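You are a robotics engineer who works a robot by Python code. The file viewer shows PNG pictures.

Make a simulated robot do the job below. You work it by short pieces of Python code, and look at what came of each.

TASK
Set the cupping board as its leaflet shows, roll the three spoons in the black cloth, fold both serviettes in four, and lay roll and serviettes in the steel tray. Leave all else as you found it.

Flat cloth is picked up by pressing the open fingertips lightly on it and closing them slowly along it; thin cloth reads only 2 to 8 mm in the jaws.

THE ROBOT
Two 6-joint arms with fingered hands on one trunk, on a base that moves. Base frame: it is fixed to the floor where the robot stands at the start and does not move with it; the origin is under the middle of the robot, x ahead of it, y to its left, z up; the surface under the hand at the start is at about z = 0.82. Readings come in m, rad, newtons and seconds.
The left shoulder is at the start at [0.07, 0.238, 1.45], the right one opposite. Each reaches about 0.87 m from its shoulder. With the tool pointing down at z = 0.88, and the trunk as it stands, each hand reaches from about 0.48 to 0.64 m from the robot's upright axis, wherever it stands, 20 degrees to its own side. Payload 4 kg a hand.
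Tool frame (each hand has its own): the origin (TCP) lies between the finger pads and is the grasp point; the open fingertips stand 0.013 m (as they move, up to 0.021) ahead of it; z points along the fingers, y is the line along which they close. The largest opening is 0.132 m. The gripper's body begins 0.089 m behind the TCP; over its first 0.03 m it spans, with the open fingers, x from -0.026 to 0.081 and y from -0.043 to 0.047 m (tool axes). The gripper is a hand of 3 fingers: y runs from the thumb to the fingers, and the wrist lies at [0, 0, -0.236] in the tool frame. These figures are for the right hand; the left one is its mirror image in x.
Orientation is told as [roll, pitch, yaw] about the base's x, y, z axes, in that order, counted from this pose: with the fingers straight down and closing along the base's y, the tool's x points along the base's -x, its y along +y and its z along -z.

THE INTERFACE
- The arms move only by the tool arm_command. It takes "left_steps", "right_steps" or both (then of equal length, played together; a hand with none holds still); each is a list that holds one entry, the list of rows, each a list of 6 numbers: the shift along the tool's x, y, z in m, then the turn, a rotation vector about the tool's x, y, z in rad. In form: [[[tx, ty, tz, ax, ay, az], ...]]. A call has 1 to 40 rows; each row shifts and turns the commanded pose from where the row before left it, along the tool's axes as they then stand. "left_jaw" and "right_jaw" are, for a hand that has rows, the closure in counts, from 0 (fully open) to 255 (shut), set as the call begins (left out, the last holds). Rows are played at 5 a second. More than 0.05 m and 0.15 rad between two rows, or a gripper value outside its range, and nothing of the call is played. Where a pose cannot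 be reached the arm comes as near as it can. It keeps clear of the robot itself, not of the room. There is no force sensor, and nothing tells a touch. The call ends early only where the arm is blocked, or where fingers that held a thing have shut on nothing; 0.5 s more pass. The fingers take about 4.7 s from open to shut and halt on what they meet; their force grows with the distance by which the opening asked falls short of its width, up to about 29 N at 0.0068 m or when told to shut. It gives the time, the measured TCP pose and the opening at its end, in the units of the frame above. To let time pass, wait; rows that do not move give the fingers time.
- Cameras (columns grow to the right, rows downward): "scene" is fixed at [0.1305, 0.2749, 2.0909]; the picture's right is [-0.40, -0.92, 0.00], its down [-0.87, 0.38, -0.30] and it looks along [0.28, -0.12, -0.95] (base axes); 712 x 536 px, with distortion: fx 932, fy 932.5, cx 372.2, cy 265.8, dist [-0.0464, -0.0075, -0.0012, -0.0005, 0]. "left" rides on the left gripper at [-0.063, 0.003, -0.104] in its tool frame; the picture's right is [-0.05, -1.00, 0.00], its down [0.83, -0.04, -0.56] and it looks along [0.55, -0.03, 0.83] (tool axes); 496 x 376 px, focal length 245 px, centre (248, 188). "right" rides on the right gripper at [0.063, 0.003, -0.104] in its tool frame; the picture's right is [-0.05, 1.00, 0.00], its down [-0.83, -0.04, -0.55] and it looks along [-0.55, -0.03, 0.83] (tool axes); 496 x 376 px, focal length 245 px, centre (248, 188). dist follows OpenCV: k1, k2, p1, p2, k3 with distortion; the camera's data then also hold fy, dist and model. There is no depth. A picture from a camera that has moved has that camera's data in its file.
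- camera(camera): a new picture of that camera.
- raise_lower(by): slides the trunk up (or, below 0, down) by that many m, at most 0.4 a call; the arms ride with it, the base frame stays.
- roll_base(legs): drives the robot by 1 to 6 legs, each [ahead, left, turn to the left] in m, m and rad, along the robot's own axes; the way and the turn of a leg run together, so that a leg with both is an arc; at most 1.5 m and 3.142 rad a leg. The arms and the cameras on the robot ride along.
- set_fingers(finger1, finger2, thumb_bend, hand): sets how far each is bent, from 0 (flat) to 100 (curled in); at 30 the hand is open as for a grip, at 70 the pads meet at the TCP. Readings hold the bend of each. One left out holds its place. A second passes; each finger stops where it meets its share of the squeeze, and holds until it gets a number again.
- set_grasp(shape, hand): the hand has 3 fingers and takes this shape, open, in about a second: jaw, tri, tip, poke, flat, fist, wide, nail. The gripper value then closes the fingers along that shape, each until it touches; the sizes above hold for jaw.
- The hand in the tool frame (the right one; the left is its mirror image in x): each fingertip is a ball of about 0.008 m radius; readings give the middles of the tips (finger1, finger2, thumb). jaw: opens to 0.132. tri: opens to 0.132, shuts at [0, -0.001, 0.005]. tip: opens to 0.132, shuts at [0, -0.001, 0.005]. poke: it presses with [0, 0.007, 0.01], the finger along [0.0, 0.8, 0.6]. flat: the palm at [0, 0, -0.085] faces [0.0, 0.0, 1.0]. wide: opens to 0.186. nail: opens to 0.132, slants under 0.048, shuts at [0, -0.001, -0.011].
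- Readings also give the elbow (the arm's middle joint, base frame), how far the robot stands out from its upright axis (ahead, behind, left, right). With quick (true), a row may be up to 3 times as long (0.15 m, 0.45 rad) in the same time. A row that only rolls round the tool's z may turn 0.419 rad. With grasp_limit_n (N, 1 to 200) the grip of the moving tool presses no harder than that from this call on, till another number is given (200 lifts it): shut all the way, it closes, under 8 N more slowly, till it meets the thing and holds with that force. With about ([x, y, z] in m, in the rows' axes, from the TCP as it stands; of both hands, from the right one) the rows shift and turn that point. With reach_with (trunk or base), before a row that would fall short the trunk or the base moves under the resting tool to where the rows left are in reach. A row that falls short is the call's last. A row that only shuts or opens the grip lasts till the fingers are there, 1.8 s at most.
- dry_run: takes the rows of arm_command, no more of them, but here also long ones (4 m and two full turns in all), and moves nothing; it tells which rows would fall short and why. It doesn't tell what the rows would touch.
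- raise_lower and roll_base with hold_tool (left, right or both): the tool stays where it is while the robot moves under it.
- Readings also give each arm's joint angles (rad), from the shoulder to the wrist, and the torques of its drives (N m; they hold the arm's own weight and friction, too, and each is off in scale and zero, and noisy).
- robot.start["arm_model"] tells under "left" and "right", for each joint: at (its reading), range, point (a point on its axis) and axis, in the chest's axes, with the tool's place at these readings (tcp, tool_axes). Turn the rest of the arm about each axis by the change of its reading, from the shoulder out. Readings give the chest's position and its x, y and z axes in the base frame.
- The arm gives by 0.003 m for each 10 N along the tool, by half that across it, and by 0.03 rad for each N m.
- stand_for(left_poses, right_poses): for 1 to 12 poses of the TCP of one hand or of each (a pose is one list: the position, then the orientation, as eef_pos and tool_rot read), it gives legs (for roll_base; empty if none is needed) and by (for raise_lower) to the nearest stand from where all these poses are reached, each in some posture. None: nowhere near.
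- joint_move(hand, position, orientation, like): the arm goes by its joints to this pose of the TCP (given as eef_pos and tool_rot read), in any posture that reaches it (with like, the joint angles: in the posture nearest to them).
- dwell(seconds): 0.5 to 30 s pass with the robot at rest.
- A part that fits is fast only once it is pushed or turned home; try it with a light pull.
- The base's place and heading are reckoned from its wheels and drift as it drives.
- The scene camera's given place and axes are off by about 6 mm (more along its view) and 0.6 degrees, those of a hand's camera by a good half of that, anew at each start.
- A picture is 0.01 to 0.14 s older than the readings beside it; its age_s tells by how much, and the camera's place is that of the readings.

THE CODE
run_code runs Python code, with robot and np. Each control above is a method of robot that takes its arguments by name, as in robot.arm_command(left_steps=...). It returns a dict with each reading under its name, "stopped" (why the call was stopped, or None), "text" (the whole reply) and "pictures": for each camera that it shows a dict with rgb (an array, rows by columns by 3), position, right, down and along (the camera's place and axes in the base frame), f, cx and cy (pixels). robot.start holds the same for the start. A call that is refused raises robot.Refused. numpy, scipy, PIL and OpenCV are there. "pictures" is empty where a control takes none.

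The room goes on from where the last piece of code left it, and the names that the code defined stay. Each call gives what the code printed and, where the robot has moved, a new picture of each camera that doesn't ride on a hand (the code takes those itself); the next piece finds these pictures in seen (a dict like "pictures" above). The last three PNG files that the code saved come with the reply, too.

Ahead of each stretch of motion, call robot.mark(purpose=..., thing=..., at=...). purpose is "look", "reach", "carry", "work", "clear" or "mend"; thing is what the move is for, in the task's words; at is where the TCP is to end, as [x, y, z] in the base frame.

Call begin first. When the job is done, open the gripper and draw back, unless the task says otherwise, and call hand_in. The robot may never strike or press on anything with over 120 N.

Request:
begin()

```text
The code runs in /workdir/runs/start0.
clock: 0.0
left_eef_pos: [0.5673, 0.1953, 1.0394]
left_tool_rot: [0.0, 0.0, 0.0]
left_opening: 0.132
left_shape: jaw
left_bend: [30.0, 30.0, 30.0]
left_fingertips: [[-0.0115, 0.0747, 0.0053], [0.0121, 0.0741, 0.005], [-0.0002, -0.0752, 0.0031]]
left_joint angles: [0.539, -0.105, 0.0, 1.4, -0.096, -1.937, 1.59]
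left_joint torques: [20.08, -1.74, -0.22, 6.01, -0.16, 0.24, 0.1]
left_elbow: [0.259, 0.2039, 1.192]
right_eef_pos: [0.4326, -0.2169, 0.9935]
right_tool_rot: [0.0, 0.0, 0.0]
right_opening: 0.132
right_shape: jaw
right_bend: [30.0, 30.0, 30.0]
right_fingertips: [[0.0118, 0.0736, 0.0052], [-0.0122, 0.0741, 0.0048], [0.0, -0.0753, 0.0041]]
right_joint angles: [0.089, -0.082, 0.0, 1.888, -0.089, -1.974, -1.599]
right_joint torques: [8.79, -1.42, 0.18, 5.56, 0.02, -0.01, -0.02]
right_elbow: [0.128, -0.211, 1.134]
trunk travel left (down, up): [-0.895, 0.045]
robot x, y, heading: [-0.0021, -0.0003, -0.003]
stands out: [0.66, 0.24, 0.3, 0.3]
chest position: [0.0036, -0.0001, 1.4493]
chest axes: [[1.0, 0.0, -0.0025], [0.0, 1.0, 0.0], [0.0025, 0.0, 1.0]]
at 0 s; pictures: scene
```

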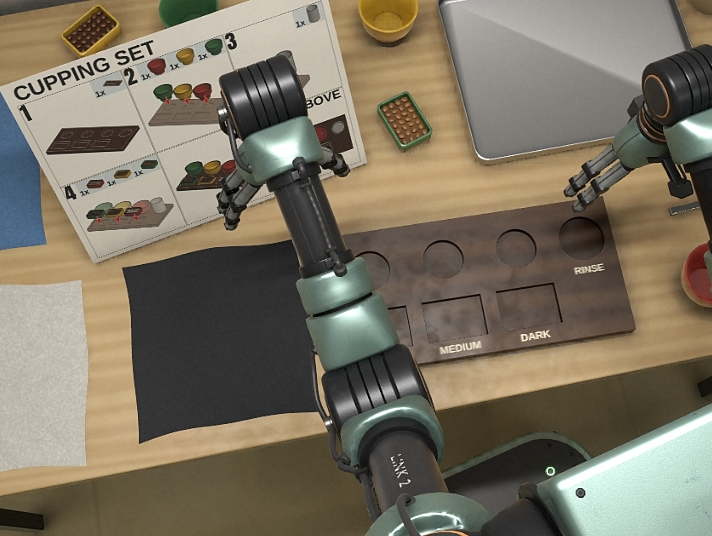

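```python
from PIL import Image
import cv2, json
print(robot.start.keys())
print(robot.start['arm_model'])
def save(p,name,scale=2):
    im=Image.fromarray(p['rgb'].astype(np.uint8))
    im=im.resize((im.width*scale,im.height*scale),Image.LANCZOS)
    im.save(name)
P={}
for c in ['scene','left','right']:
    r=robot.camera(camera=c)
    p=r['pictures'][c]; P[c]=p
    print({k:v for k,v in p.items() if k!='rgb'})
    save(p,c+'.png')
```

```text
dict_keys(['stopped', 'text', 'clock', 'left_eef_pos', 'left_tool_rot', 'left_opening', 'left_shape', 'left_bend', 'left_fingertips', 'left_joint angles', 'left_joint torques', 'left_elbow', 'right_eef_pos', 'right_tool_rot', 'right_opening', 'right_shape', 'right_bend', 'right_fingertips', 'right_joint angles', 'right_joint torques', 'right_elbow', 'trunk travel left (down, up)', 'robot x, y, heading', 'stands out', 'chest position', 'chest axes', 'pictures', 'arm_model'])
{'left': {'at': [0.53931, -0.10472, 0.0, 1.39993, -0.09582, -1.93801, 1.59034], 'range': [[-1.15192, 2.96706], [-0.40143, 2.56563], [0.0, 0.0], [0.03491, 2.51327], [-2.86234, 2.86234], [-2.00713, 2.00713], [-3.00197, 3.00197]], 'point': [[0.0664, 0.1679, 0.0006], [0.0664, 0.2377, 0.0006], [0.1157, 0.2277, -0.0813], [0.2564, 0.2042, -0.2571], [0.3612, 0.1993, -0.2482], [0.561, 0.1955, -0.1703], [0.5613, 0.1955, -0.2253]], 'axis': [[0.0, -1.0, 0.0], [0.8568, 0.0, 0.5157], [0.0, 0.0, 0.0], [-0.0539, -0.9945, 0.0896], [-0.9315, 0.0178, -0.3632], [-0.0193, -0.9998, 0.0005], [-0.0045, 0.0006, 1.0]], 'slides': [False, False, False, False, False, False, False], 'tcp': [0.5621, 0.1954, -0.4066], 'tool_axes': [[-1.0, -0.0003, -0.0045], [-0.0003, 1.0, -0.0006], [0.0045, -0.0006, -1.0]]}, 'right': {'at': [0.08884, -0.08255, 0.0, 1.88897, -0.08866, -1.97484, -1.59855], 'range':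 [[-1.15192, 2.96706], [-0.40143, 2.56563], [0.0, 0.0], [0.03491, 2.51327], [-2.86234, 2.86234], [-2.00713, 2.00713], [-3.00197, 3.00197]], 'point': [[0.0664, -0.1678, 0.0006], [0.0664, -0.2376, 0.0006], [0.0751, -0.2297, -0.0948], [0.1253, -0.2112, -0.3148], [0.2298, -0.2115, -0.302], [0.4266, -0.217, -0.2168], [0.4269, -0.217, -0.2718]], 'axis': [[0.0, -1.0, 0.0], [-0.9958, 0.0, -0.0912], [0.0, 0.0, 0.0], [0.0075, -0.9966, -0.082], [0.9174, -0.0258, 0.3971], [-0.0278, -0.9996, -0.0007], [0.0044, 0.0006, -1.0]], 'slides': [False, False, False, False, False, False, False], 'tcp': [0.4276, -0.2169, -0.4532], 'tool_axes': [[-1.0, 0.0, -0.0044], [0.0, 1.0, 0.0006], [0.0044, 0.0006, -1.0]]}}
{'position': array([0.1305, 0.2749, 2.0909]), 'right': array([-0.3984, -0.9172,  0.    ]), 'down': array([-0.8745,  0.3798, -0.3017]), 'along': array([ 0.2767, -0.1202, -0.9534]), 'f': 932.0, 'cx': 372.2, 'cy': 265.8, 'fy': 932.5, 'dist': array([-0.0464, -0.0075, -0.0012, -0.0005,  0.    ]), 'model': 'radial', 'age_s': 0.051}
{'position': array([0.6311, 0.2001, 1.1435]), 'right': array([ 5.260e-02, -9.986e-01,  1.000e-04]), 'down': array([-0.8308, -0.0437,  0.5548]), 'along': array([-0.5541, -0.0292, -0.8319]), 'f': 244.9, 'cx': 248.0, 'cy': 188.0, 'age_s': 0.043}
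{'position': array([ 0.37  , -0.2137,  1.0971]), 'right': array([0.0516, 0.9987, 0.0012]), 'down': array([ 0.8307, -0.0437,  0.5551]), 'along': array([ 0.5544, -0.0276, -0.8318]), 'f': 244.9, 'cx': 248.0, 'cy': 188.0, 'age_s': 0.036}
at 0 s; pictures: scene.png, left.png, right.png
```

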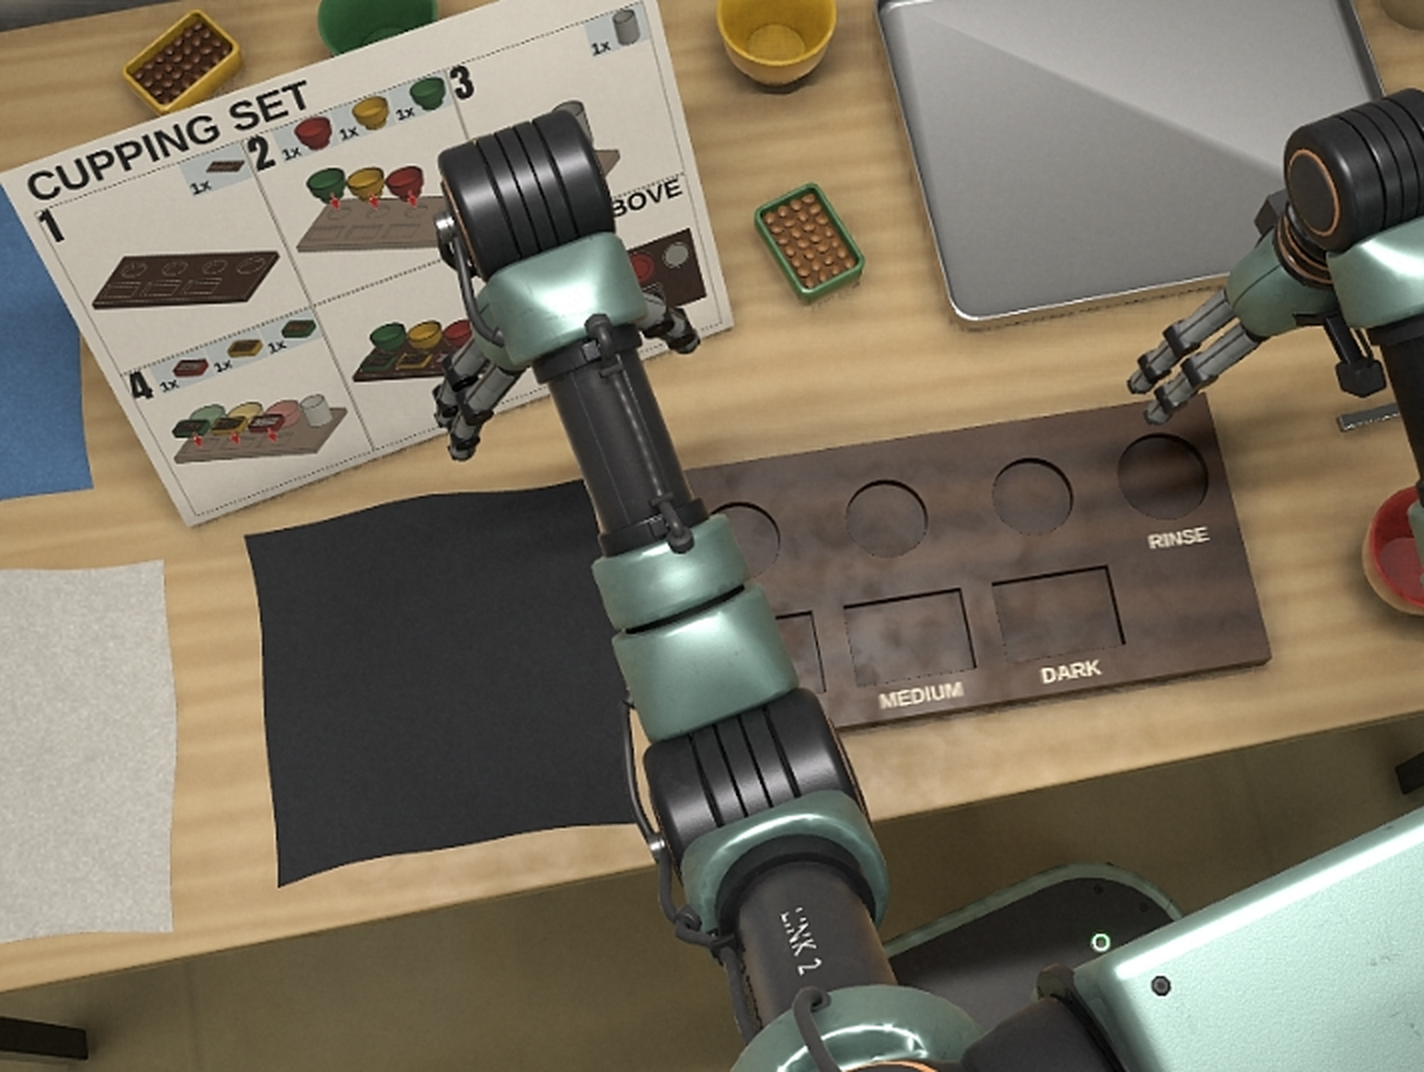

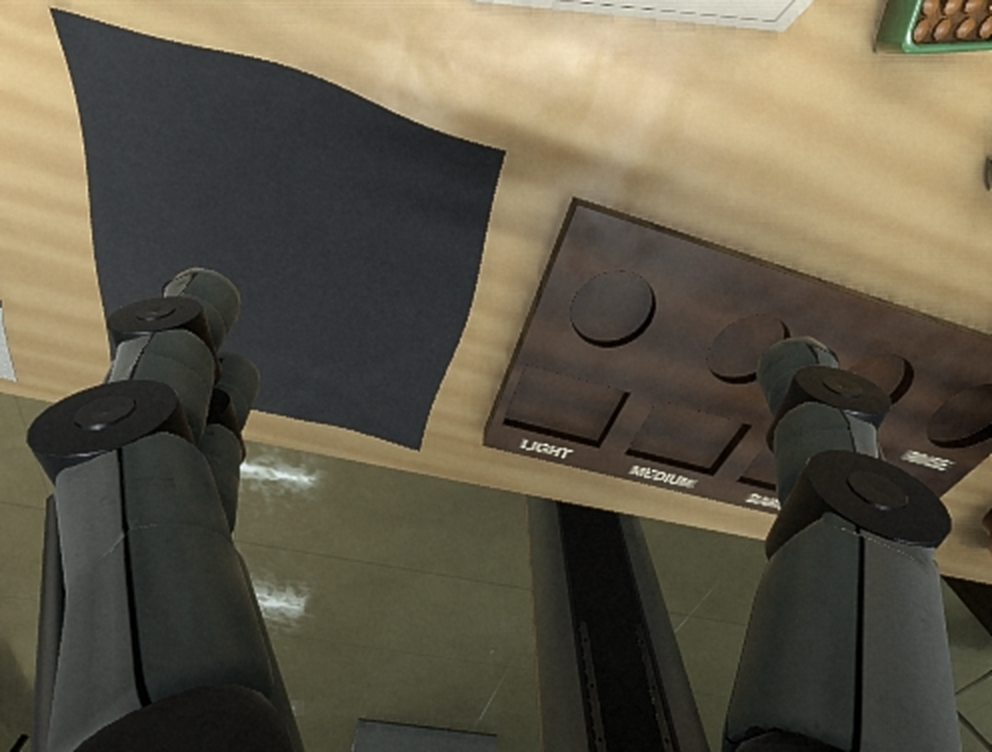

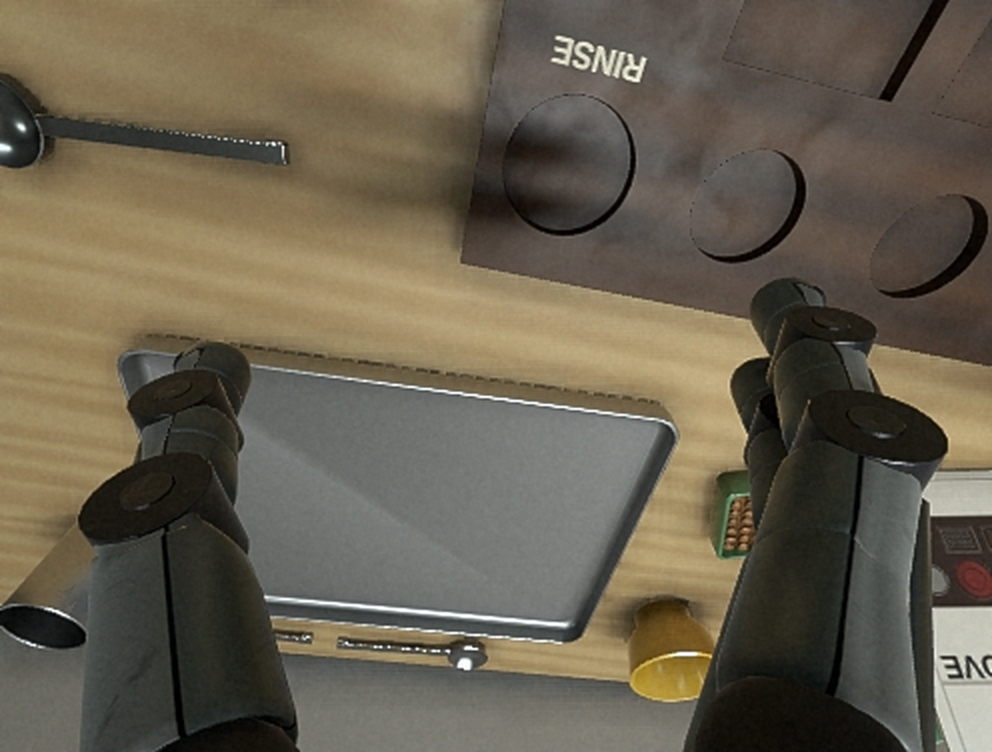

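```python
from scipy.spatial.transform import Rotation as Rot
from PIL import ImageDraw
def camR(p): return np.array([p['right'],p['down'],p['along']],float)
def Kd(p):
    K=np.array([[p['f'],0,p['cx']],[0,p.get('fy',p['f']),p['cy']],[0,0,1.]])
    d=np.array(p.get('dist',np.zeros(5)),float)
    return K,d
def proj(p,X):
    X=np.atleast_2d(np.array(X,float))
    c=(X-np.array(p['position']))@camR(p).T
    K,d=Kd(p)
    z=np.where(c[:,2]>1e-4,c[:,2],np.nan)
    x=c[:,0]/z; y=c[:,1]/z
    r2=x*x+y*y
    k=1+d[0]*r2+d[1]*r2*r2
    if abs(d[0])>0: k=np.where(r2>1.0,np.nan,k)
    xd=x*k+2*d[2]*x*y+d[3]*(r2+2*x*x); yd=y*k+d[2]*(r2+2*y*y)+2*d[3]*x*y
    return np.stack([K[0,0]*xd+K[0,2],K[1,1]*yd+K[1,2]],1)
def ray(p,u,v):
    K,d=Kd(p)
    n=cv2.undistortPoints(np.array([[[u,v]]],float),K,d)[0,0]
    r=camR(p).T@np.array([n[0],n[1],1.]); return r/np.linalg.norm(r)
def bp(p,u,v,z=0.82):
    r=ray(p,u,v); o=np.array(p['position']); return o+r*(z-o[2])/r[2]
def tri(obs):
    A=np.zeros((3,3));b=np.zeros(3)
    for p,u,v in obs:
        r=ray(p,u,v);o=np.array(p['position']);M=np.eye(3)-np.outer(r,r);A+=M;b+=M@o
    X=np.linalg.solve(A,b)
    return X,[np.linalg.norm(np.cross(X-np.array(p['position']),ray(p,u,v))).round(4) for p,u,v in obs]
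def ortho(p,name,xr=(0.2,1.1),yr=(-0.7,0.9),z=0.82,res=0.001,grid=0.1,marks=(),gamma=1.0):
    xs=np.arange(xr[1],xr[0],-res); ys=np.arange(yr[1],yr[0],-res)
    Y,X=np.meshgrid(ys,xs)
    uv=proj(p,np.stack([X.ravel(),Y.ravel(),np.full(X.size,z)],1))
    uv=np.nan_to_num(uv,nan=-100)
    img=cv2.remap(p['rgb'].astype(np.uint8),uv[:,0].reshape(X.shape).astype(np.float32),uv[:,1].reshape(X.shape).astype(np.float32),cv2.INTER_CUBIC)
    if gamma!=1: img=(255*(img/255.)**gamma).astype(np.uint8)
    im=Image.fromarray(img); d=ImageDraw.Draw(im,'RGBA')
    if grid:
        for x in np.arange(np.ceil(xr[0]/grid)*grid,xr[1],grid):
            v=(xr[1]-x)/res; d.line([(0,v),(im.width,v)],fill=(0,255,255,70)); d.text((2,v),'%.2f'%x,fill=(0,255,255,255))
        for y in np.arange(np.ceil(yr[0]/grid)*grid,yr[1],grid):
            u=(yr[1]-y)/res; d.line([(u,0),(u,im.height)],fill=(0,255,255,70)); d.text((u+2,2),'%.2f'%y,fill=(0,255,255,255))
    for m in marks:
        u=(yr[1]-m[1])/res; v=(xr[1]-m[0])/res; d.ellipse([u-3,v-3,u+3,v+3],outline=(255,0,255,255))
    if name: im.save(name)
    return img
def crop(p,name,box,s=4,gamma=1.0):
    img=p['rgb'].astype(np.uint8)
    if gamma!=1: img=(255*(img/255.)**gamma).astype(np.uint8)
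    im=Image.fromarray(img).crop(box); im=im.resize((im.width*s,im.height*s),Image.BICUBIC); im.save(name)
P0=dict(P)
ortho(P['scene'],'o1.png')
ortho(P['right'],'o2.png')
crop(P['scene'],'c1.png',(0,0,380,270),4)
```

```text
at 0 s; pictures: o1.png, o2.png, c1.png
```

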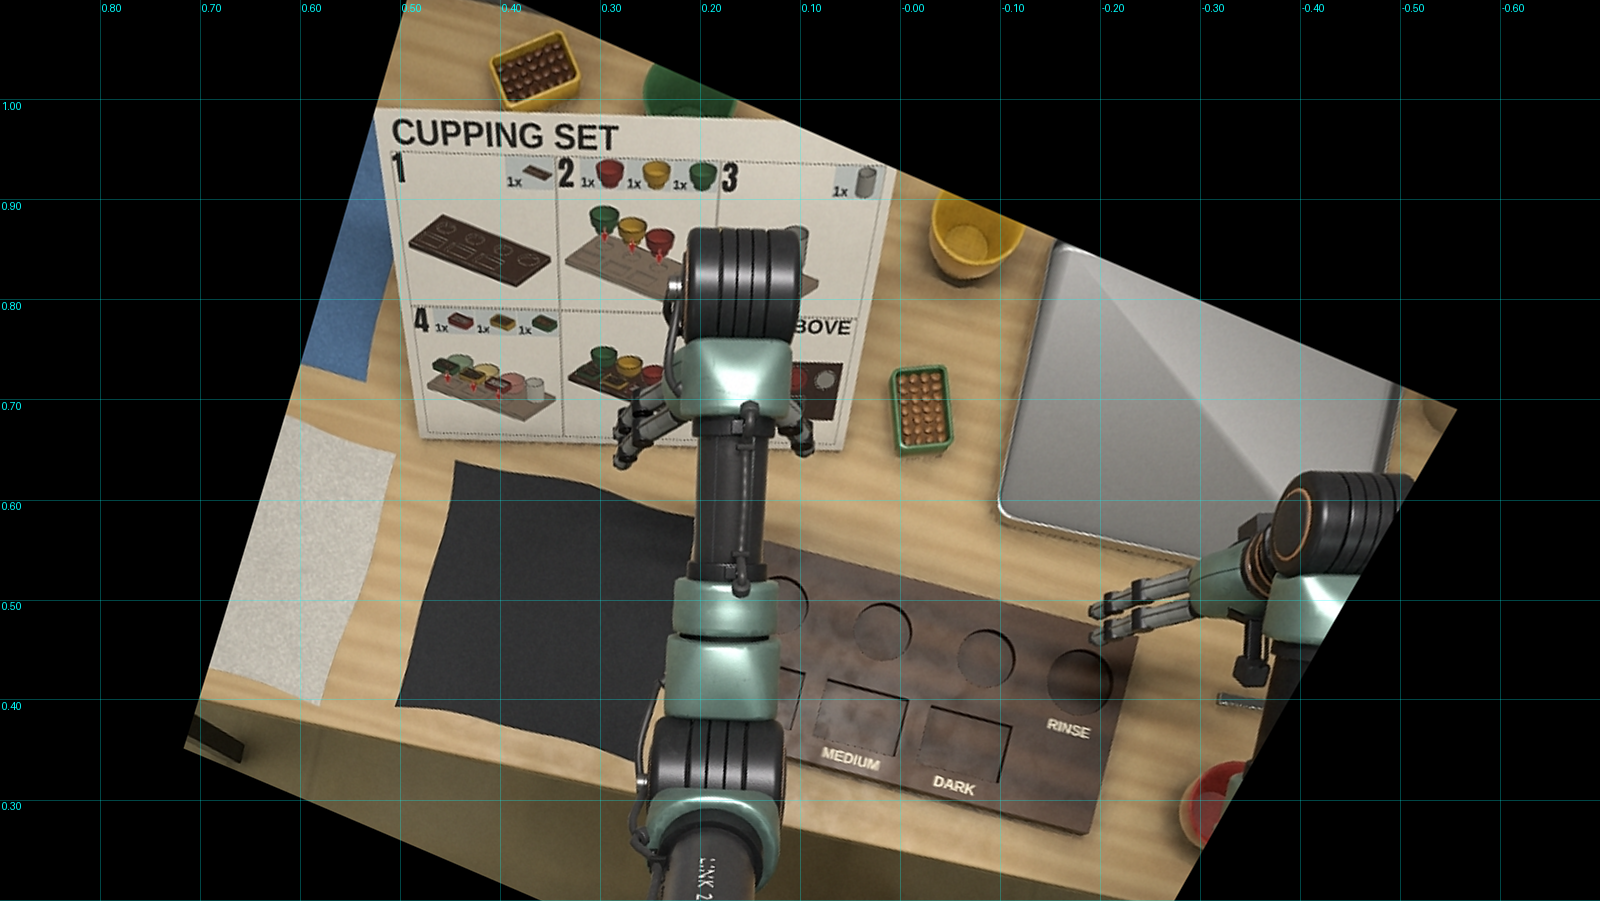

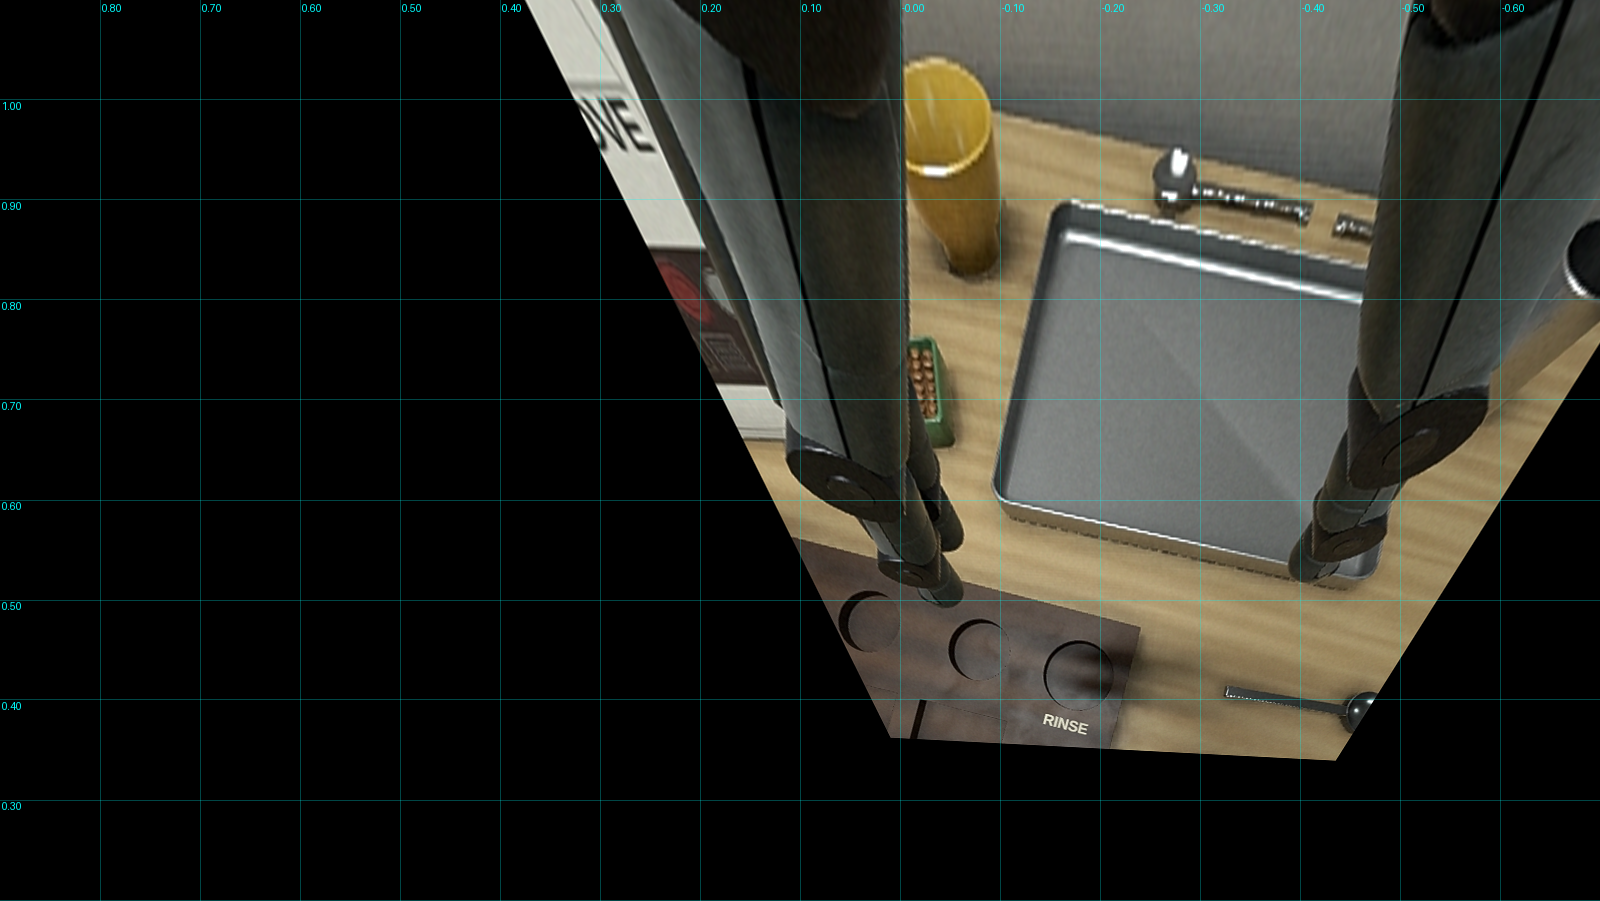

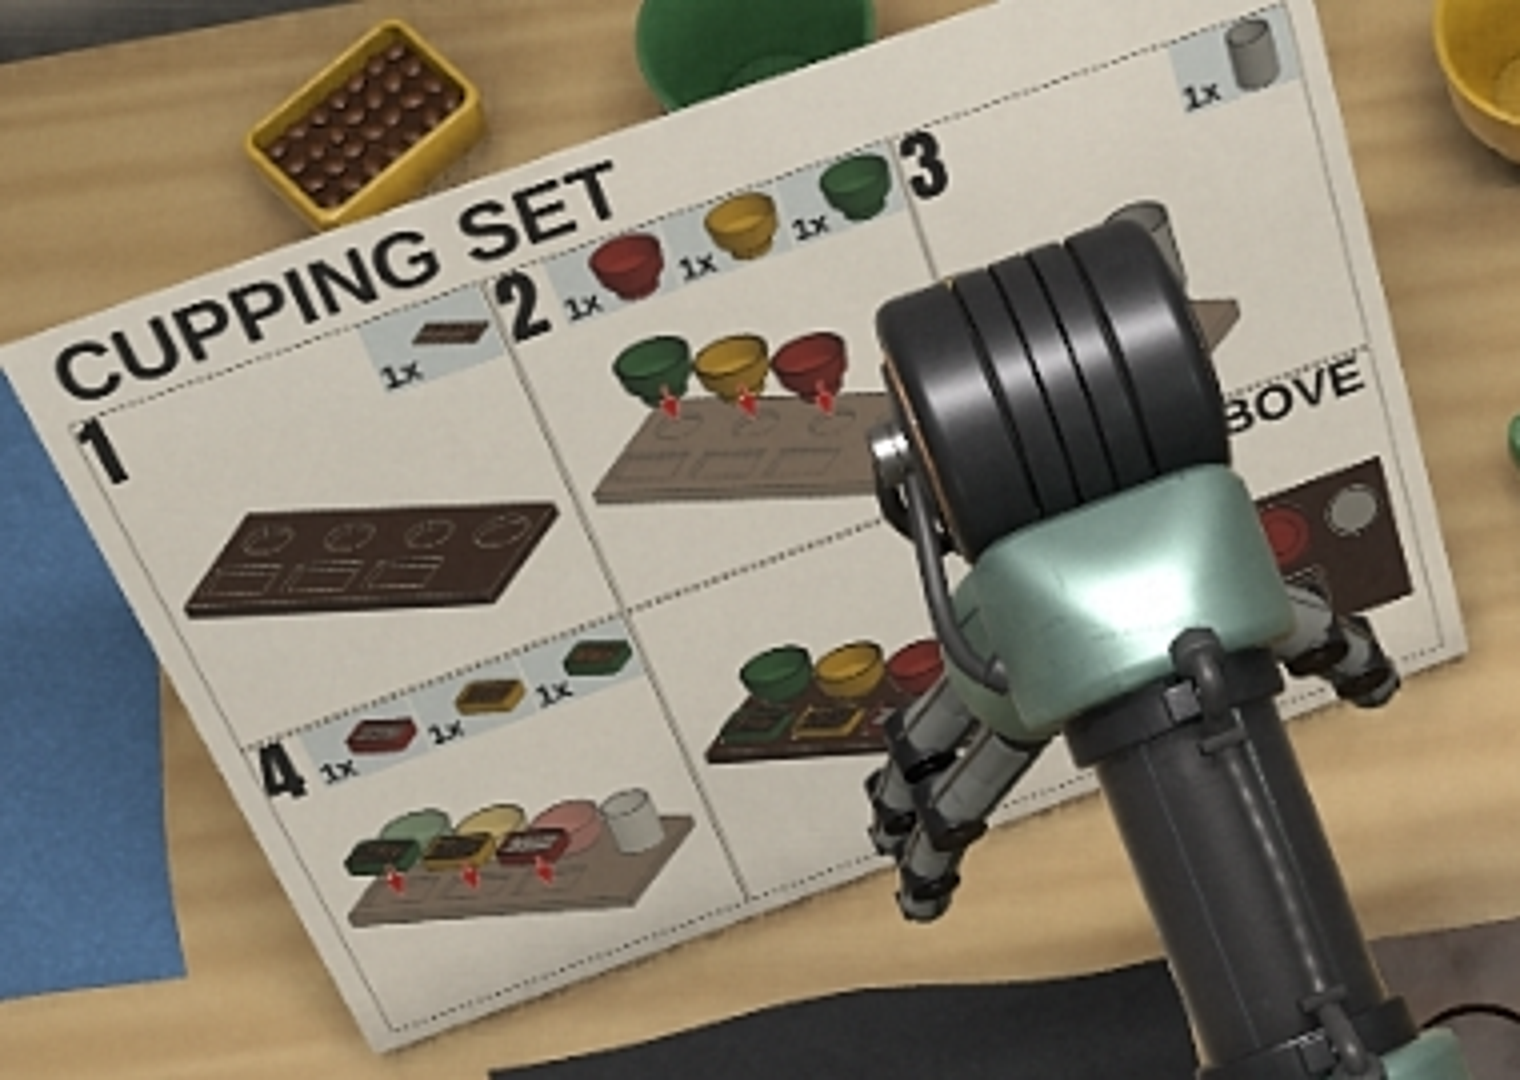

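```python
S=P0['scene'];L=P0['left'];Rr=P0['right']
print('front edge',bp(S,0,494),bp(S,420,413.5),bp(S,711,357))
print('back edge',bp(S,0,16),bp(S,85,0),bp(Rr,150,328),bp(Rr,310,340))
for z in (0.0,0.1,0.2,0.3): print(z,'base front',bp(S,540,432,z).round(3),bp(S,445,473,z).round(3),bp(S,590,455,z).round(3),'feet',bp(S,43,520,z).round(3),bp(S,699,383,z).round(3))
for z in (1.3,1.4,1.5,1.55): print(z,'chest',bp(S,540,490,z).round(3),bp(S,711,405,z).round(3))
# table height checks
print('board corner',tri([(S,604,198),(Rr,231,131)]))
print('leaflet br',tri([(S,366.5,163.5),(L,390,15)]))
print('rinse', tri([(S,581.5,238),(Rr,285,82)]))
print('black cl',tri([(S,122,268),(L,25.5,4.5)]))
print(robot.start['text'])
crop(S,'c1.png',(560,0,712,400),4)
crop(L,'c2.png',(0,150,496,376),3,0.6)
crop(Rr,'c3.png',(0,150,496,376),3,0.8)
```

```text
front edge [0.4035656  0.70028685 0.82      ] [0.27956834 0.13900975 0.82      ] [ 0.18794419 -0.26632288  0.82      ]
back edge [1.1128261  0.48933834 0.82      ] [1.08546866 0.3562784  0.82      ] [ 0.91275428 -0.45704656  0.82      ] [ 0.98628871 -0.10096755  0.82      ]
0.0 base front [ 0.231 -0.178  0.   ] [0.234 0.055 0.   ] [ 0.14  -0.257  0.   ] feet [0.489 0.904 0.   ] [ 0.183 -0.56   0.   ]
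0.1 base front [ 0.226 -0.156  0.1  ] [0.229 0.065 0.1  ] [ 0.14  -0.232  0.1  ] feet [0.472 0.873 0.1  ] [ 0.181 -0.52   0.1  ]
0.2 base front [ 0.221 -0.134  0.2  ] [0.224 0.076 0.2  ] [ 0.139 -0.206  0.2  ] feet [0.455 0.843 0.2  ] [ 0.178 -0.48   0.2  ]
0.3 base front [ 0.216 -0.113  0.3  ] [0.219 0.086 0.3  ] [ 0.139 -0.181  0.3  ] feet [0.438 0.813 0.3  ] [ 0.176 -0.44   0.3  ]
1.3 chest [0.125 0.125 1.3  ] [ 0.13  -0.041  1.3  ]
1.4 chest [0.126 0.144 1.4  ] [ 1.3e-01 -1.0e-03  1.4e+00]
1.5 chest [0.127 0.163 1.5  ] [0.13  0.039 1.5  ]
1.55 chest [0.127 0.172 1.55 ] [0.13  0.059 1.55 ]
board corner (array([ 0.4607584 , -0.23510957,  0.83687703]), [np.float64(0.006), np.float64(0.006)])
leaflet br (array([0.64451273, 0.0589534 , 0.83697993]), [np.float64(0.0039), np.float64(0.0039)])
rinse (array([ 0.41862797, -0.17796245,  0.82575861]), [np.float64(0.0026), np.float64(0.0026)])
black cl (array([0.63909514, 0.44422324, 0.81250793]), [np.float64(0.0032), np.float64(0.0032)])
clock: 0.0
left_eef_pos: [0.5673, 0.1953, 1.0394]
left_tool_rot: [0.0, 0.0, 0.0]
left_opening: 0.132
left_shape: jaw
left_bend: [30.0, 30.0, 30.0]
left_fingertips: [[-0.0115, 0.0747, 0.0053], [0.0121, 0.0741, 0.005], [-0.0002, -0.0752, 0.0031]]
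left_joint angles: [0.539, -0.105, 0.0, 1.4, -0.096, -1.937, 1.59]
left_joint torques: [20.08, -1.74, -0.22, 6.01, -0.16, 0.24, 0.1]
left_elbow: [0.259, 0.2039, 1.192]
right_eef_pos: [0.4326, -0.2169, 0.9935]
right_tool_rot: [0.0, 0.0, 0.0]
right_opening: 0.132
right_shape: jaw
right_bend: [30.0, 30.0, 30.0]
right_fingertips: [[0.0118, 0.0736, 0.0052], [-0.0122, 0.0741, 0.0048], [0.0, -0.0753, 0.0041]]
right_joint angles: [0.089, -0.082, 0.0, 1.888, -0.089, -1.974, -1.599]
right_joint torques: [8.79, -1.42, 0.18, 5.56, 0.02, -0.01, -0.02]
right_elbow: [0.128, -0.211, 1.134]
trunk travel left (down, up): [-0.895, 0.045]
robot x, y, heading: [-0.0021, -0.0003, -0.003]
stands out: [0.66, 0.24, 0.3, 0.3]
chest position: [0.0036, -0.0001, 1.4493]
chest axes: [[1.0, 0.0, -0.0025], [0.0, 1.0, 0.0], [0.0025, 0.0, 1.0]]
at 0 s; pictures: c1.png, c2.png, c3.png
```

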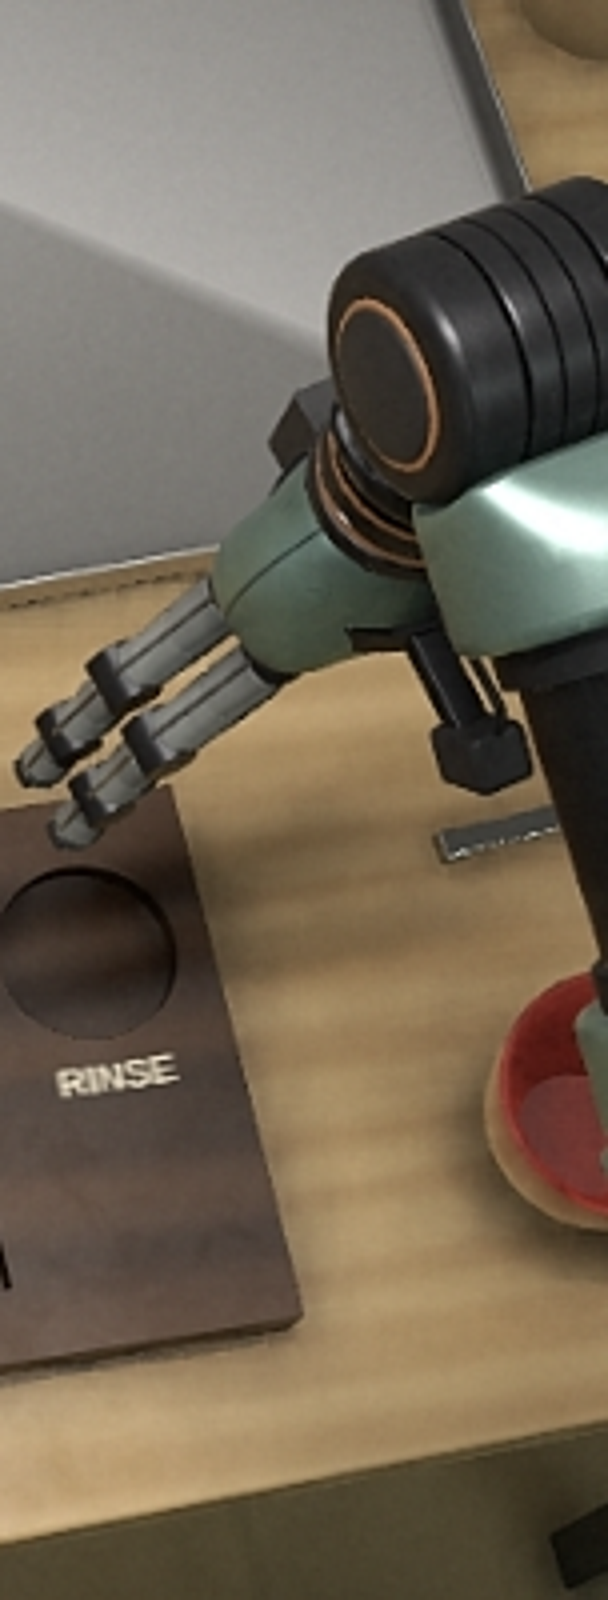

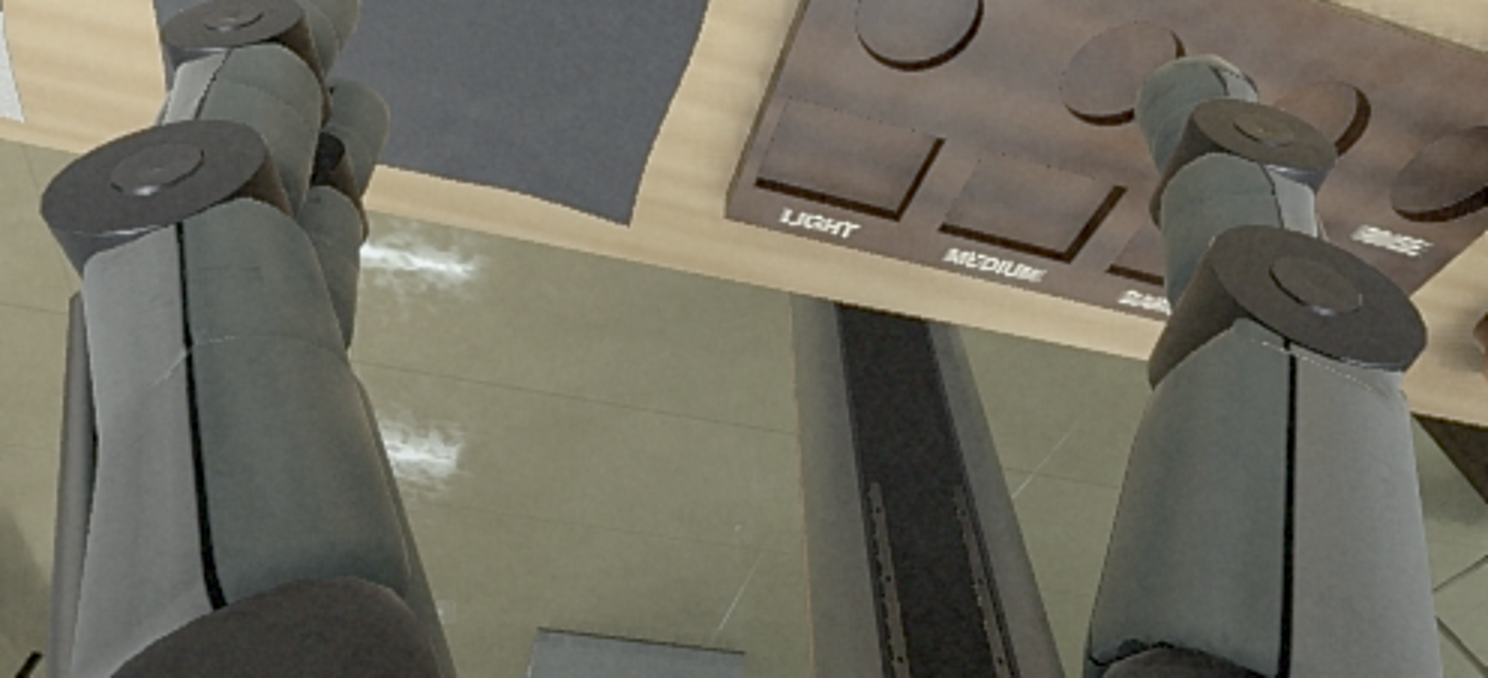

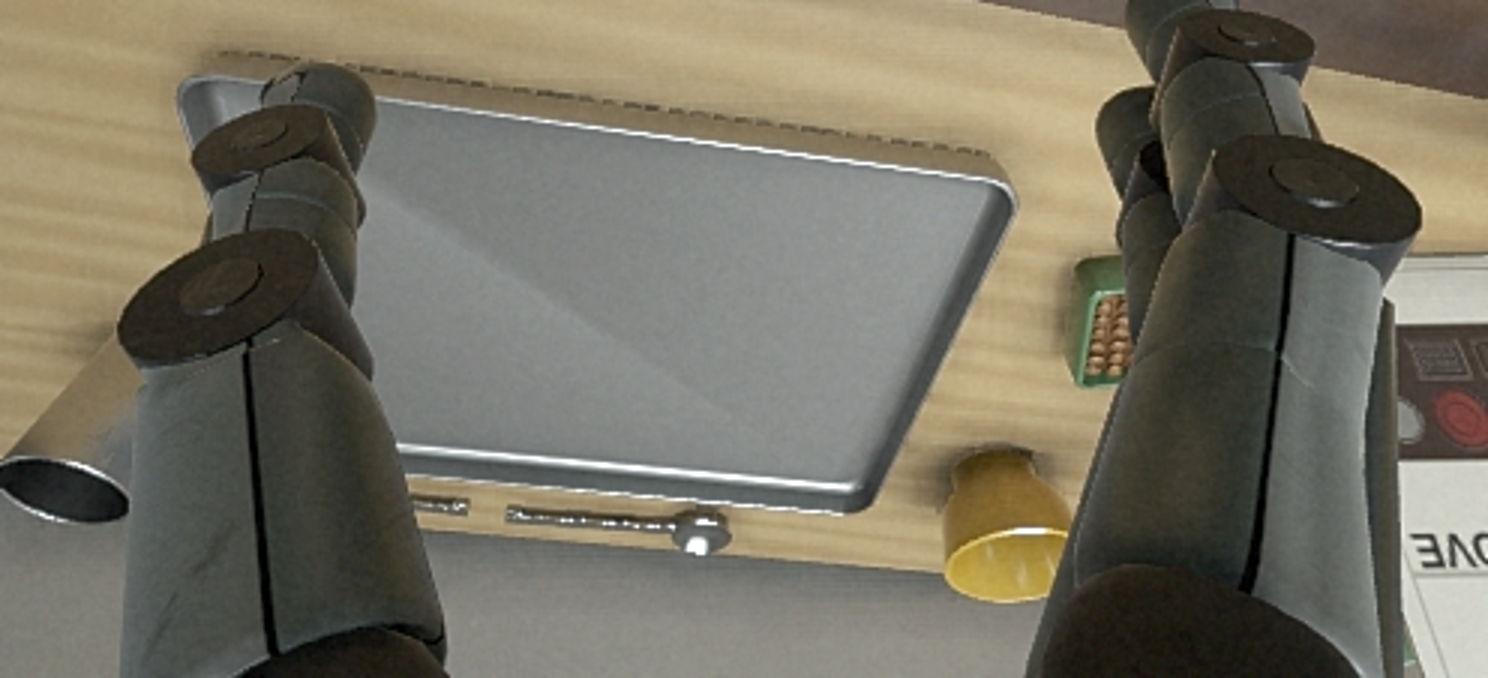

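```python
from scipy.optimize import least_squares
AM=robot.start['arm_model']
R0=np.diag([-1.,1.,-1.])
def rpy2R(rpy): return Rot.from_euler('xyz',rpy).as_matrix()@R0
def R2rpy(R): return Rot.from_matrix(R@R0.T).as_euler('xyz')
def Rz(a): return Rot.from_euler('z',a).as_matrix()
def rod(a,t):
    K=np.array([[0,-a[2],a[1]],[a[2],0,-a[0]],[-a[1],a[0],0]]); return np.eye(3)+np.sin(t)*K+(1-np.cos(t))*K@K
MD={}
for h in ('left','right'):
    m=AM[h]; ax=[np.array(a)/(np.linalg.norm(a) or 1) for a in m['axis']]
    TA=np.array(m['tool_axes']).T
    U,_,V=np.linalg.svd(TA); TA=U@V
    MD[h]=dict(at=np.array(m['at']),ax=ax,pt=np.array(m['point']),tcp=np.array(m['tcp']),TA=TA,rg=np.array(m['range']))
JI=[0,1,3,4,5,6]
def fk(h,q,full=False):
    m=MD[h]; R=np.eye(3); t=np.zeros(3); pts=[];axs=[]
    for i in JI:
        pts.append(R@m['pt'][i]+t); axs.append(R@m['ax'][i])
        Ri=rod(m['ax'][i],q[i]-m['at'][i]); ti=m['pt'][i]-Ri@m['pt'][i]
        t=R@ti+t; R=R@Ri
    p=R@m['tcp']+t; Rt=R@m['TA']
    return (p,Rt,np.array(pts),np.array(axs)) if full else (p,Rt)
def ik(h,p,R,q0,it=60,lim=True):
    m=MD[h]; q=np.array(q0,float)
    for k in range(it):
        pp,RR,pts,axs=fk(h,q,True)
        e=np.r_[p-pp,0.3*Rot.from_matrix(R@RR.T).as_rotvec()]
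        if np.linalg.norm(e)<1e-4: break
        J=np.r_[np.cross(axs,pp-pts).T,0.3*axs.T]
        dq=J.T@np.linalg.solve(J@J.T+1e-4*np.eye(6),e)
        n=np.abs(dq).max()
        if n>0.4: dq*=0.4/n
        q[JI]+=dq
        if lim: q=np.clip(q,m['rg'][:,0],m['rg'][:,1])
    return q,np.linalg.norm(e)
def margin(h,q):
    rg=MD[h]['rg']; return np.minimum(q-rg[:,0],rg[:,1]-q)[JI]
def to_chest(p,R,base,cz):
    Rc=Rz(base[2]); return Rc.T@(np.array(p)-np.array([base[0],base[1],cz]))-np.array([0.0036,0,0]),Rc.T@R
def ikw(h,p,R,base,cz,q0=None):
    pc,Rc=to_chest(p,R,base,cz)
    seeds=[q0] if q0 is not None else [np.r_[MD[h]['at'][:6],a] for a in (0,2,-2)]
    best=None
    for s in seeds:
        q,e=ik(h,pc,Rc,s)
        if best is None or e<best[1]: best=(q,e)
        if e<2e-4: break
    return best
for h in MD:
    print(h,fk(h,np.zeros(7),True)[2].round(3))
# workspace for tool down
for cz in (1.49,1.40,1.30,1.2):
    print('cz',cz)
    for x in np.arange(0.7,0.1,-0.05):
        s=''
        for y in np.arange(0.9,-0.21,-0.05):
            q,e=ikw('left',[x,y,0.83],rpy2R([0,0,-1.57]),(0,0,0),cz,np.r_[MD['left']['at'][:6],0])
            s+='#' if e<1e-3 else '.'
        print('%.2f'%x,s)
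```

```text
left [[ 0.066  0.168  0.001]
 [ 0.066  0.238  0.001]
 [ 0.097  0.238 -0.32 ]
 [ 0.067  0.238 -0.421]
 [ 0.068  0.238 -0.635]
 [ 0.068  0.238 -0.69 ]]
right [[ 0.066 -0.168  0.001]
 [ 0.066 -0.238  0.001]
 [ 0.097 -0.238 -0.32 ]
 [ 0.067 -0.238 -0.421]
 [ 0.068 -0.238 -0.635]
 [ 0.068 -0.238 -0.69 ]]
cz 1.49
0.70 .......................
0.65 .......................
0.60 .......................
0.55 .......................
0.50 ..........########.....
0.45 ........##########.....
0.40 .......###########.....
0.35 ......###########......
0.30 .....############......
0.25 .....###########.......
0.20 .....###########.......
0.15 ....############.......
cz 1.4
0.70 .......................
0.65 .......................
0.60 ...........#####.......
0.55 .........##########....
0.50 .......###########.....
0.45 ......###########......
0.40 .....###########.......
0.35 ....############.......
0.30 ....############.......
0.25 ...############........
0.20 ...#..#.#######........
0.15 ...###...######........
cz 1.3
0.70 .......................
0.65 ...........#####.......
0.60 ........##########.....
0.55 .......##########......
0.50 ......###########......
0.45 .....###########.......
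0.40 ....############.......
0.35 ...############........
0.30 ...##....######........
0.25 ..##.......####........
0.20 ..#........###.........
0.15 ..#.........#..........
cz 1.2
0.70 .......................
0.65 .........#########.....
0.60 .......###########.....
0.55 ......#####.....#......
0.50 .....#####.............
0.45 ....#######............
0.40 ...########............
0.35 ...#......##...........
0.30 ..#.........#..........
0.25 .......................
0.20 .......................
0.15 .#.....................
at 0 s; pictures: none, as the robot has not moved
```

```python
from scipy.spatial.transform import Slerp
from scipy.interpolate import CubicSpline, PchipInterpolator
np.set_printoptions(precision=4,suppress=True,linewidth=160)
ST={'r':robot.start}
CMD={}
def upd(r):
    ST['r']=r; return r
def pose(h):
    r=ST['r']; return np.array(r[h+'_eef_pos'],float),rpy2R(r[h+'_tool_rot'])
def base(): return np.array(ST['r']['robot x, y, heading'],float)
def cz(): return ST['r']['chest position'][2]
def qnow(h): return np.array(ST['r'][h+'_joint angles'],float)
def ori(yaw,tilt=0,tdir=0):
    # yaw deg of the hand; fingers lean by tilt deg toward compass direction tdir deg
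    d=np.radians(tdir); ax=np.array([np.sin(d),-np.cos(d),0])
    return rod(ax,np.radians(tilt))@rpy2R([0,0,np.radians(yaw)])
def dense(p0,R_0,wps,rad=0.04):
    # wps: (pos,R[,speed]); polyline with rounded corners
    Ps=[np.array(p0,float)]+[np.array(w[0],float) for w in wps]
    Rs=[R_0]
    for w in wps: Rs.append(Rs[-1] if w[1] is None else w[1])
    Vs=[(w[2] if len(w)>2 else 0.2) for w in wps]
    pp=[];RR=[];vv=[]
    n=len(Ps)
    def seg(i,t): return Ps[i]+(Ps[i+1]-Ps[i])*t, Rs[i]@Rot.from_rotvec(Rot.from_matrix(Rs[i].T@Rs[i+1]).as_rotvec()*t).as_matrix()
    Ls=[max(np.linalg.norm(Ps[i+1]-Ps[i]),1e-6) for i in range(n-1)]
    rr=[0]+[min(rad,0.45*Ls[i-1],0.45*Ls[i]) for i in range(1,n-1)]+[0]
    def sl(A,B,t): return A@Rot.from_rotvec(Rot.from_matrix(A.T@B).as_rotvec()*t).as_matrix()
    for i in range(n-1):
        a=rr[i]/Ls[i]; b=1-rr[i+1]/Ls[i]
        for t in np.linspace(a,b,40):
            p,R=seg(i,t); pp.append(p);RR.append(R);vv.append(Vs[i])
        if i<n-2 and rr[i+1]>0:
            pa,Ra=seg(i,b); pb,Rb=seg(i+1,rr[i+1]/Ls[i+1])
            for t in np.linspace(0,1,14)[1:-1]:
                pp.append((1-t)**2*pa+2*t*(1-t)*Ps[i+1]+t*t*pb); RR.append(sl(sl(Ra,Rs[i+1],t),sl(Rs[i+1],Rb,t),t)); vv.append(Vs[i]*(1-t)+Vs[i+1]*t)
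    return np.array(pp),Rot.from_matrix(np.array(RR)),np.array(vv)
def timed(pp,RR,vv,w=0.62,acc=0.5):
    dp=np.linalg.norm(np.diff(pp,axis=0),axis=1); da=(RR[:-1].inv()*RR[1:]).magnitude()
    ds=np.maximum(np.maximum(dp,da*0.2/w),1e-9)
    vm=np.minimum(0.2,np.where(dp>1e-9,vv[1:]*ds/np.maximum(dp,1e-9),0.2))
    v=np.r_[0.02,vm]; v[-1]=0.015
    for i in range(1,len(v)): v[i]=min(v[i],np.sqrt(v[i-1]**2+2*acc*ds[i-1]))
    for i in range(len(v)-2,-1,-1): v[i]=min(v[i],np.sqrt(v[i+1]**2+2*acc*ds[i]))
    return np.r_[0,np.cumsum(ds/(0.5*(v[1:]+v[:-1])))]
def sample(pp,RR,T,n):
    ts=np.linspace(0,T[-1],n+1)[1:]; ts[-1]=T[-1]
    T=T+np.arange(len(T))*1e-9
    ps=np.stack([np.interp(ts,T,pp[:,k]) for k in range(3)],1); Rs=Slerp(T,RR)(np.clip(ts,T[0],T[-1])).as_matrix()
    ps[-1]=pp[-1]; Rs[-1]=RR[-1].as_matrix()
    return list(zip(ps,Rs))
def rows_of(p,R,seq):
    rows=[]
    for p1,R1 in seq:
        rows.append([float(x) for x in np.r_[R.T@(p1-p),Rot.from_matrix(R.T@R1).as_rotvec()]]); p,R=p1,R1
    return rows
def start_pose(h): return CMD.get(h) or pose(h)
def plan(left=None,right=None,rad=0.04,nmin=1):
    D={}
    for h,w in (('left',left),('right',right)):
        if w is not None:
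            d=dense(*start_pose(h),w,rad); D[h]=(d[0],d[1],timed(*d))
    n=max(nmin,max(int(np.ceil(d[2][-1]/0.2)) for d in D.values()))
    return {h:sample(*D[h],n) for h in D}
def check(pl,verbose=True,b=None,c=None,q0=None):
    out={}
    for h,seq in pl.items():
        q=qnow(h) if q0 is None else q0[h]; worst=0; mm=np.full(6,9.); ez=9;jump=0
        for p,R in seq:
            q1,e=ikw(h,p,R,base() if b is None else b,cz() if c is None else c,q); jump=max(jump,np.abs(q1-q).max()); q=q1
            worst=max(worst,e); mm=np.minimum(mm,margin(h,q)); ez=min(ez,fk(h,q,True)[2][2][2]+(cz() if c is None else c))
        if verbose: print(h,'rows',len(seq),'err %.4f'%worst,'margins',mm.round(2),'min elbow z %.3f'%ez,'jump %.2f'%jump,'q',q.round(2))
        out[h]=(worst,q)
    return out
def dry(pl):
    kw={h+'_steps':[rows_of(*start_pose(h),pl[h])[:40]] for h in pl}
    r=robot.dry_run(**kw); print(r['text'][:700]); return r
def brief(r=None):
    r=r or ST['r']
    print('t',r['clock'],'stopped',r['stopped'],'base',r['robot x, y, heading'],'cz',r['chest position'][2],'out',r['stands out'])
    for h in ('left','right'): print(' ',h,r[h+'_eef_pos'],r[h+'_tool_rot'],'open',r[h+'_opening'],'bend',r[h+'_bend'],'q',r[h+'_joint angles'])
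def run(pl,jaw={},**extra):
    n=len(next(iter(pl.values()))); k=0
    while k<n:
        kw={}
        for h in pl:
            seq=pl[h][k:k+40]; kw[h+'_steps']=[rows_of(*start_pose(h),seq)]
            if h in jaw and k==0: kw[h+'_jaw']=int(jaw[h])
        r=upd(robot.arm_command(**kw,**extra))
        for h in pl: CMD[h]=pl[h][k:k+40][-1]
        if r['stopped']:
            print('STOPPED',r['stopped']); CMD.clear(); break
        k+=40
    for h in pl:
        p,R=pose(h); pc,Rc=pl[h][-1]
        print(' ',h,'at',p,'err mm',((p-pc)*1000).round(1),'deg %.2f'%np.degrees(Rot.from_matrix(R@Rc.T).magnitude()),'open',r[h+'_opening'],'bend',r[h+'_bend'],'cz',cz())
    return r
PIC=[]
def snap(c,name=None,scale=2,gamma=1.0):
    r=robot.camera(camera=c); p=r['pictures'][c]; PIC.append(p); p['id']=len(PIC)-1; p['cam']=c
    if name: crop(p,name,(0,0,p['rgb'].shape[1],p['rgb'].shape[0]),scale,gamma)
    print('pic',c,p['id']); return p
TH=np.radians(-12.57); UU=np.array([np.cos(TH),np.sin(TH),0]); VV=np.array([-np.sin(TH),np.cos(TH),0]); ZZ=np.array([0,0,1.])
def uv(p): return np.array([np.dot(p[:2],UU[:2]),np.dot(p[:2],VV[:2])])
def W(u,v,z=0): return u*UU+v*VV+z*ZZ
for px in ((296,256),(316,376)):
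    r=ray(L,*px); print('column',L['position']+r*(-L['position'][1]/r[1]))
print('red bowl',bp(S,716,272,0.88))
pl=plan(left=[([0.36,0.42,1.05],ori(-115,22,55))],right=[([0.31,-0.31,0.99],ori(-90,14,-60))])
check(pl); dry(pl)
```

```text
column [-0.0226  0.      0.5713]
column [-0.0617  0.      0.9046]
red bowl [ 0.286 -0.306  0.88 ]
left rows 19 err 0.0205 margins [0.78 0.31 0.24 2.4  0.   1.46] min elbow z 1.140 jump 0.15 q [-0.37  0.93  0.    2.28  0.47 -1.63  0.09]
right rows 19 err 0.0001 margins [0.76 0.32 0.22 2.77 0.04 1.43] min elbow z 1.128 jump 0.10 q [-0.39  0.16  0.    2.3  -0.07 -1.79  0.05]
left hand would fall short: row 5, 6, 7, 8, 10 (row 5: joint 5 at its end (1 is at the shoulder); short by 0.019 m and 0.122 rad; another posture of the arm reaches the last pose; with reach_with the robot looks for a place from which the rows are in reach)
left fingertips at the last pose, as now bent (base frame): [[0.422, 0.379, 1.047], [0.431, 0.4, 1.055], [0.292, 0.454, 1.042]]
right fingertips at the last pose, as now bent (base frame): [[0.383, -0.298, 0.992], [0.383, -0.322, 0.997], [0.235, -0.312, 0.978]]
at 0 s; pictures: scene
```

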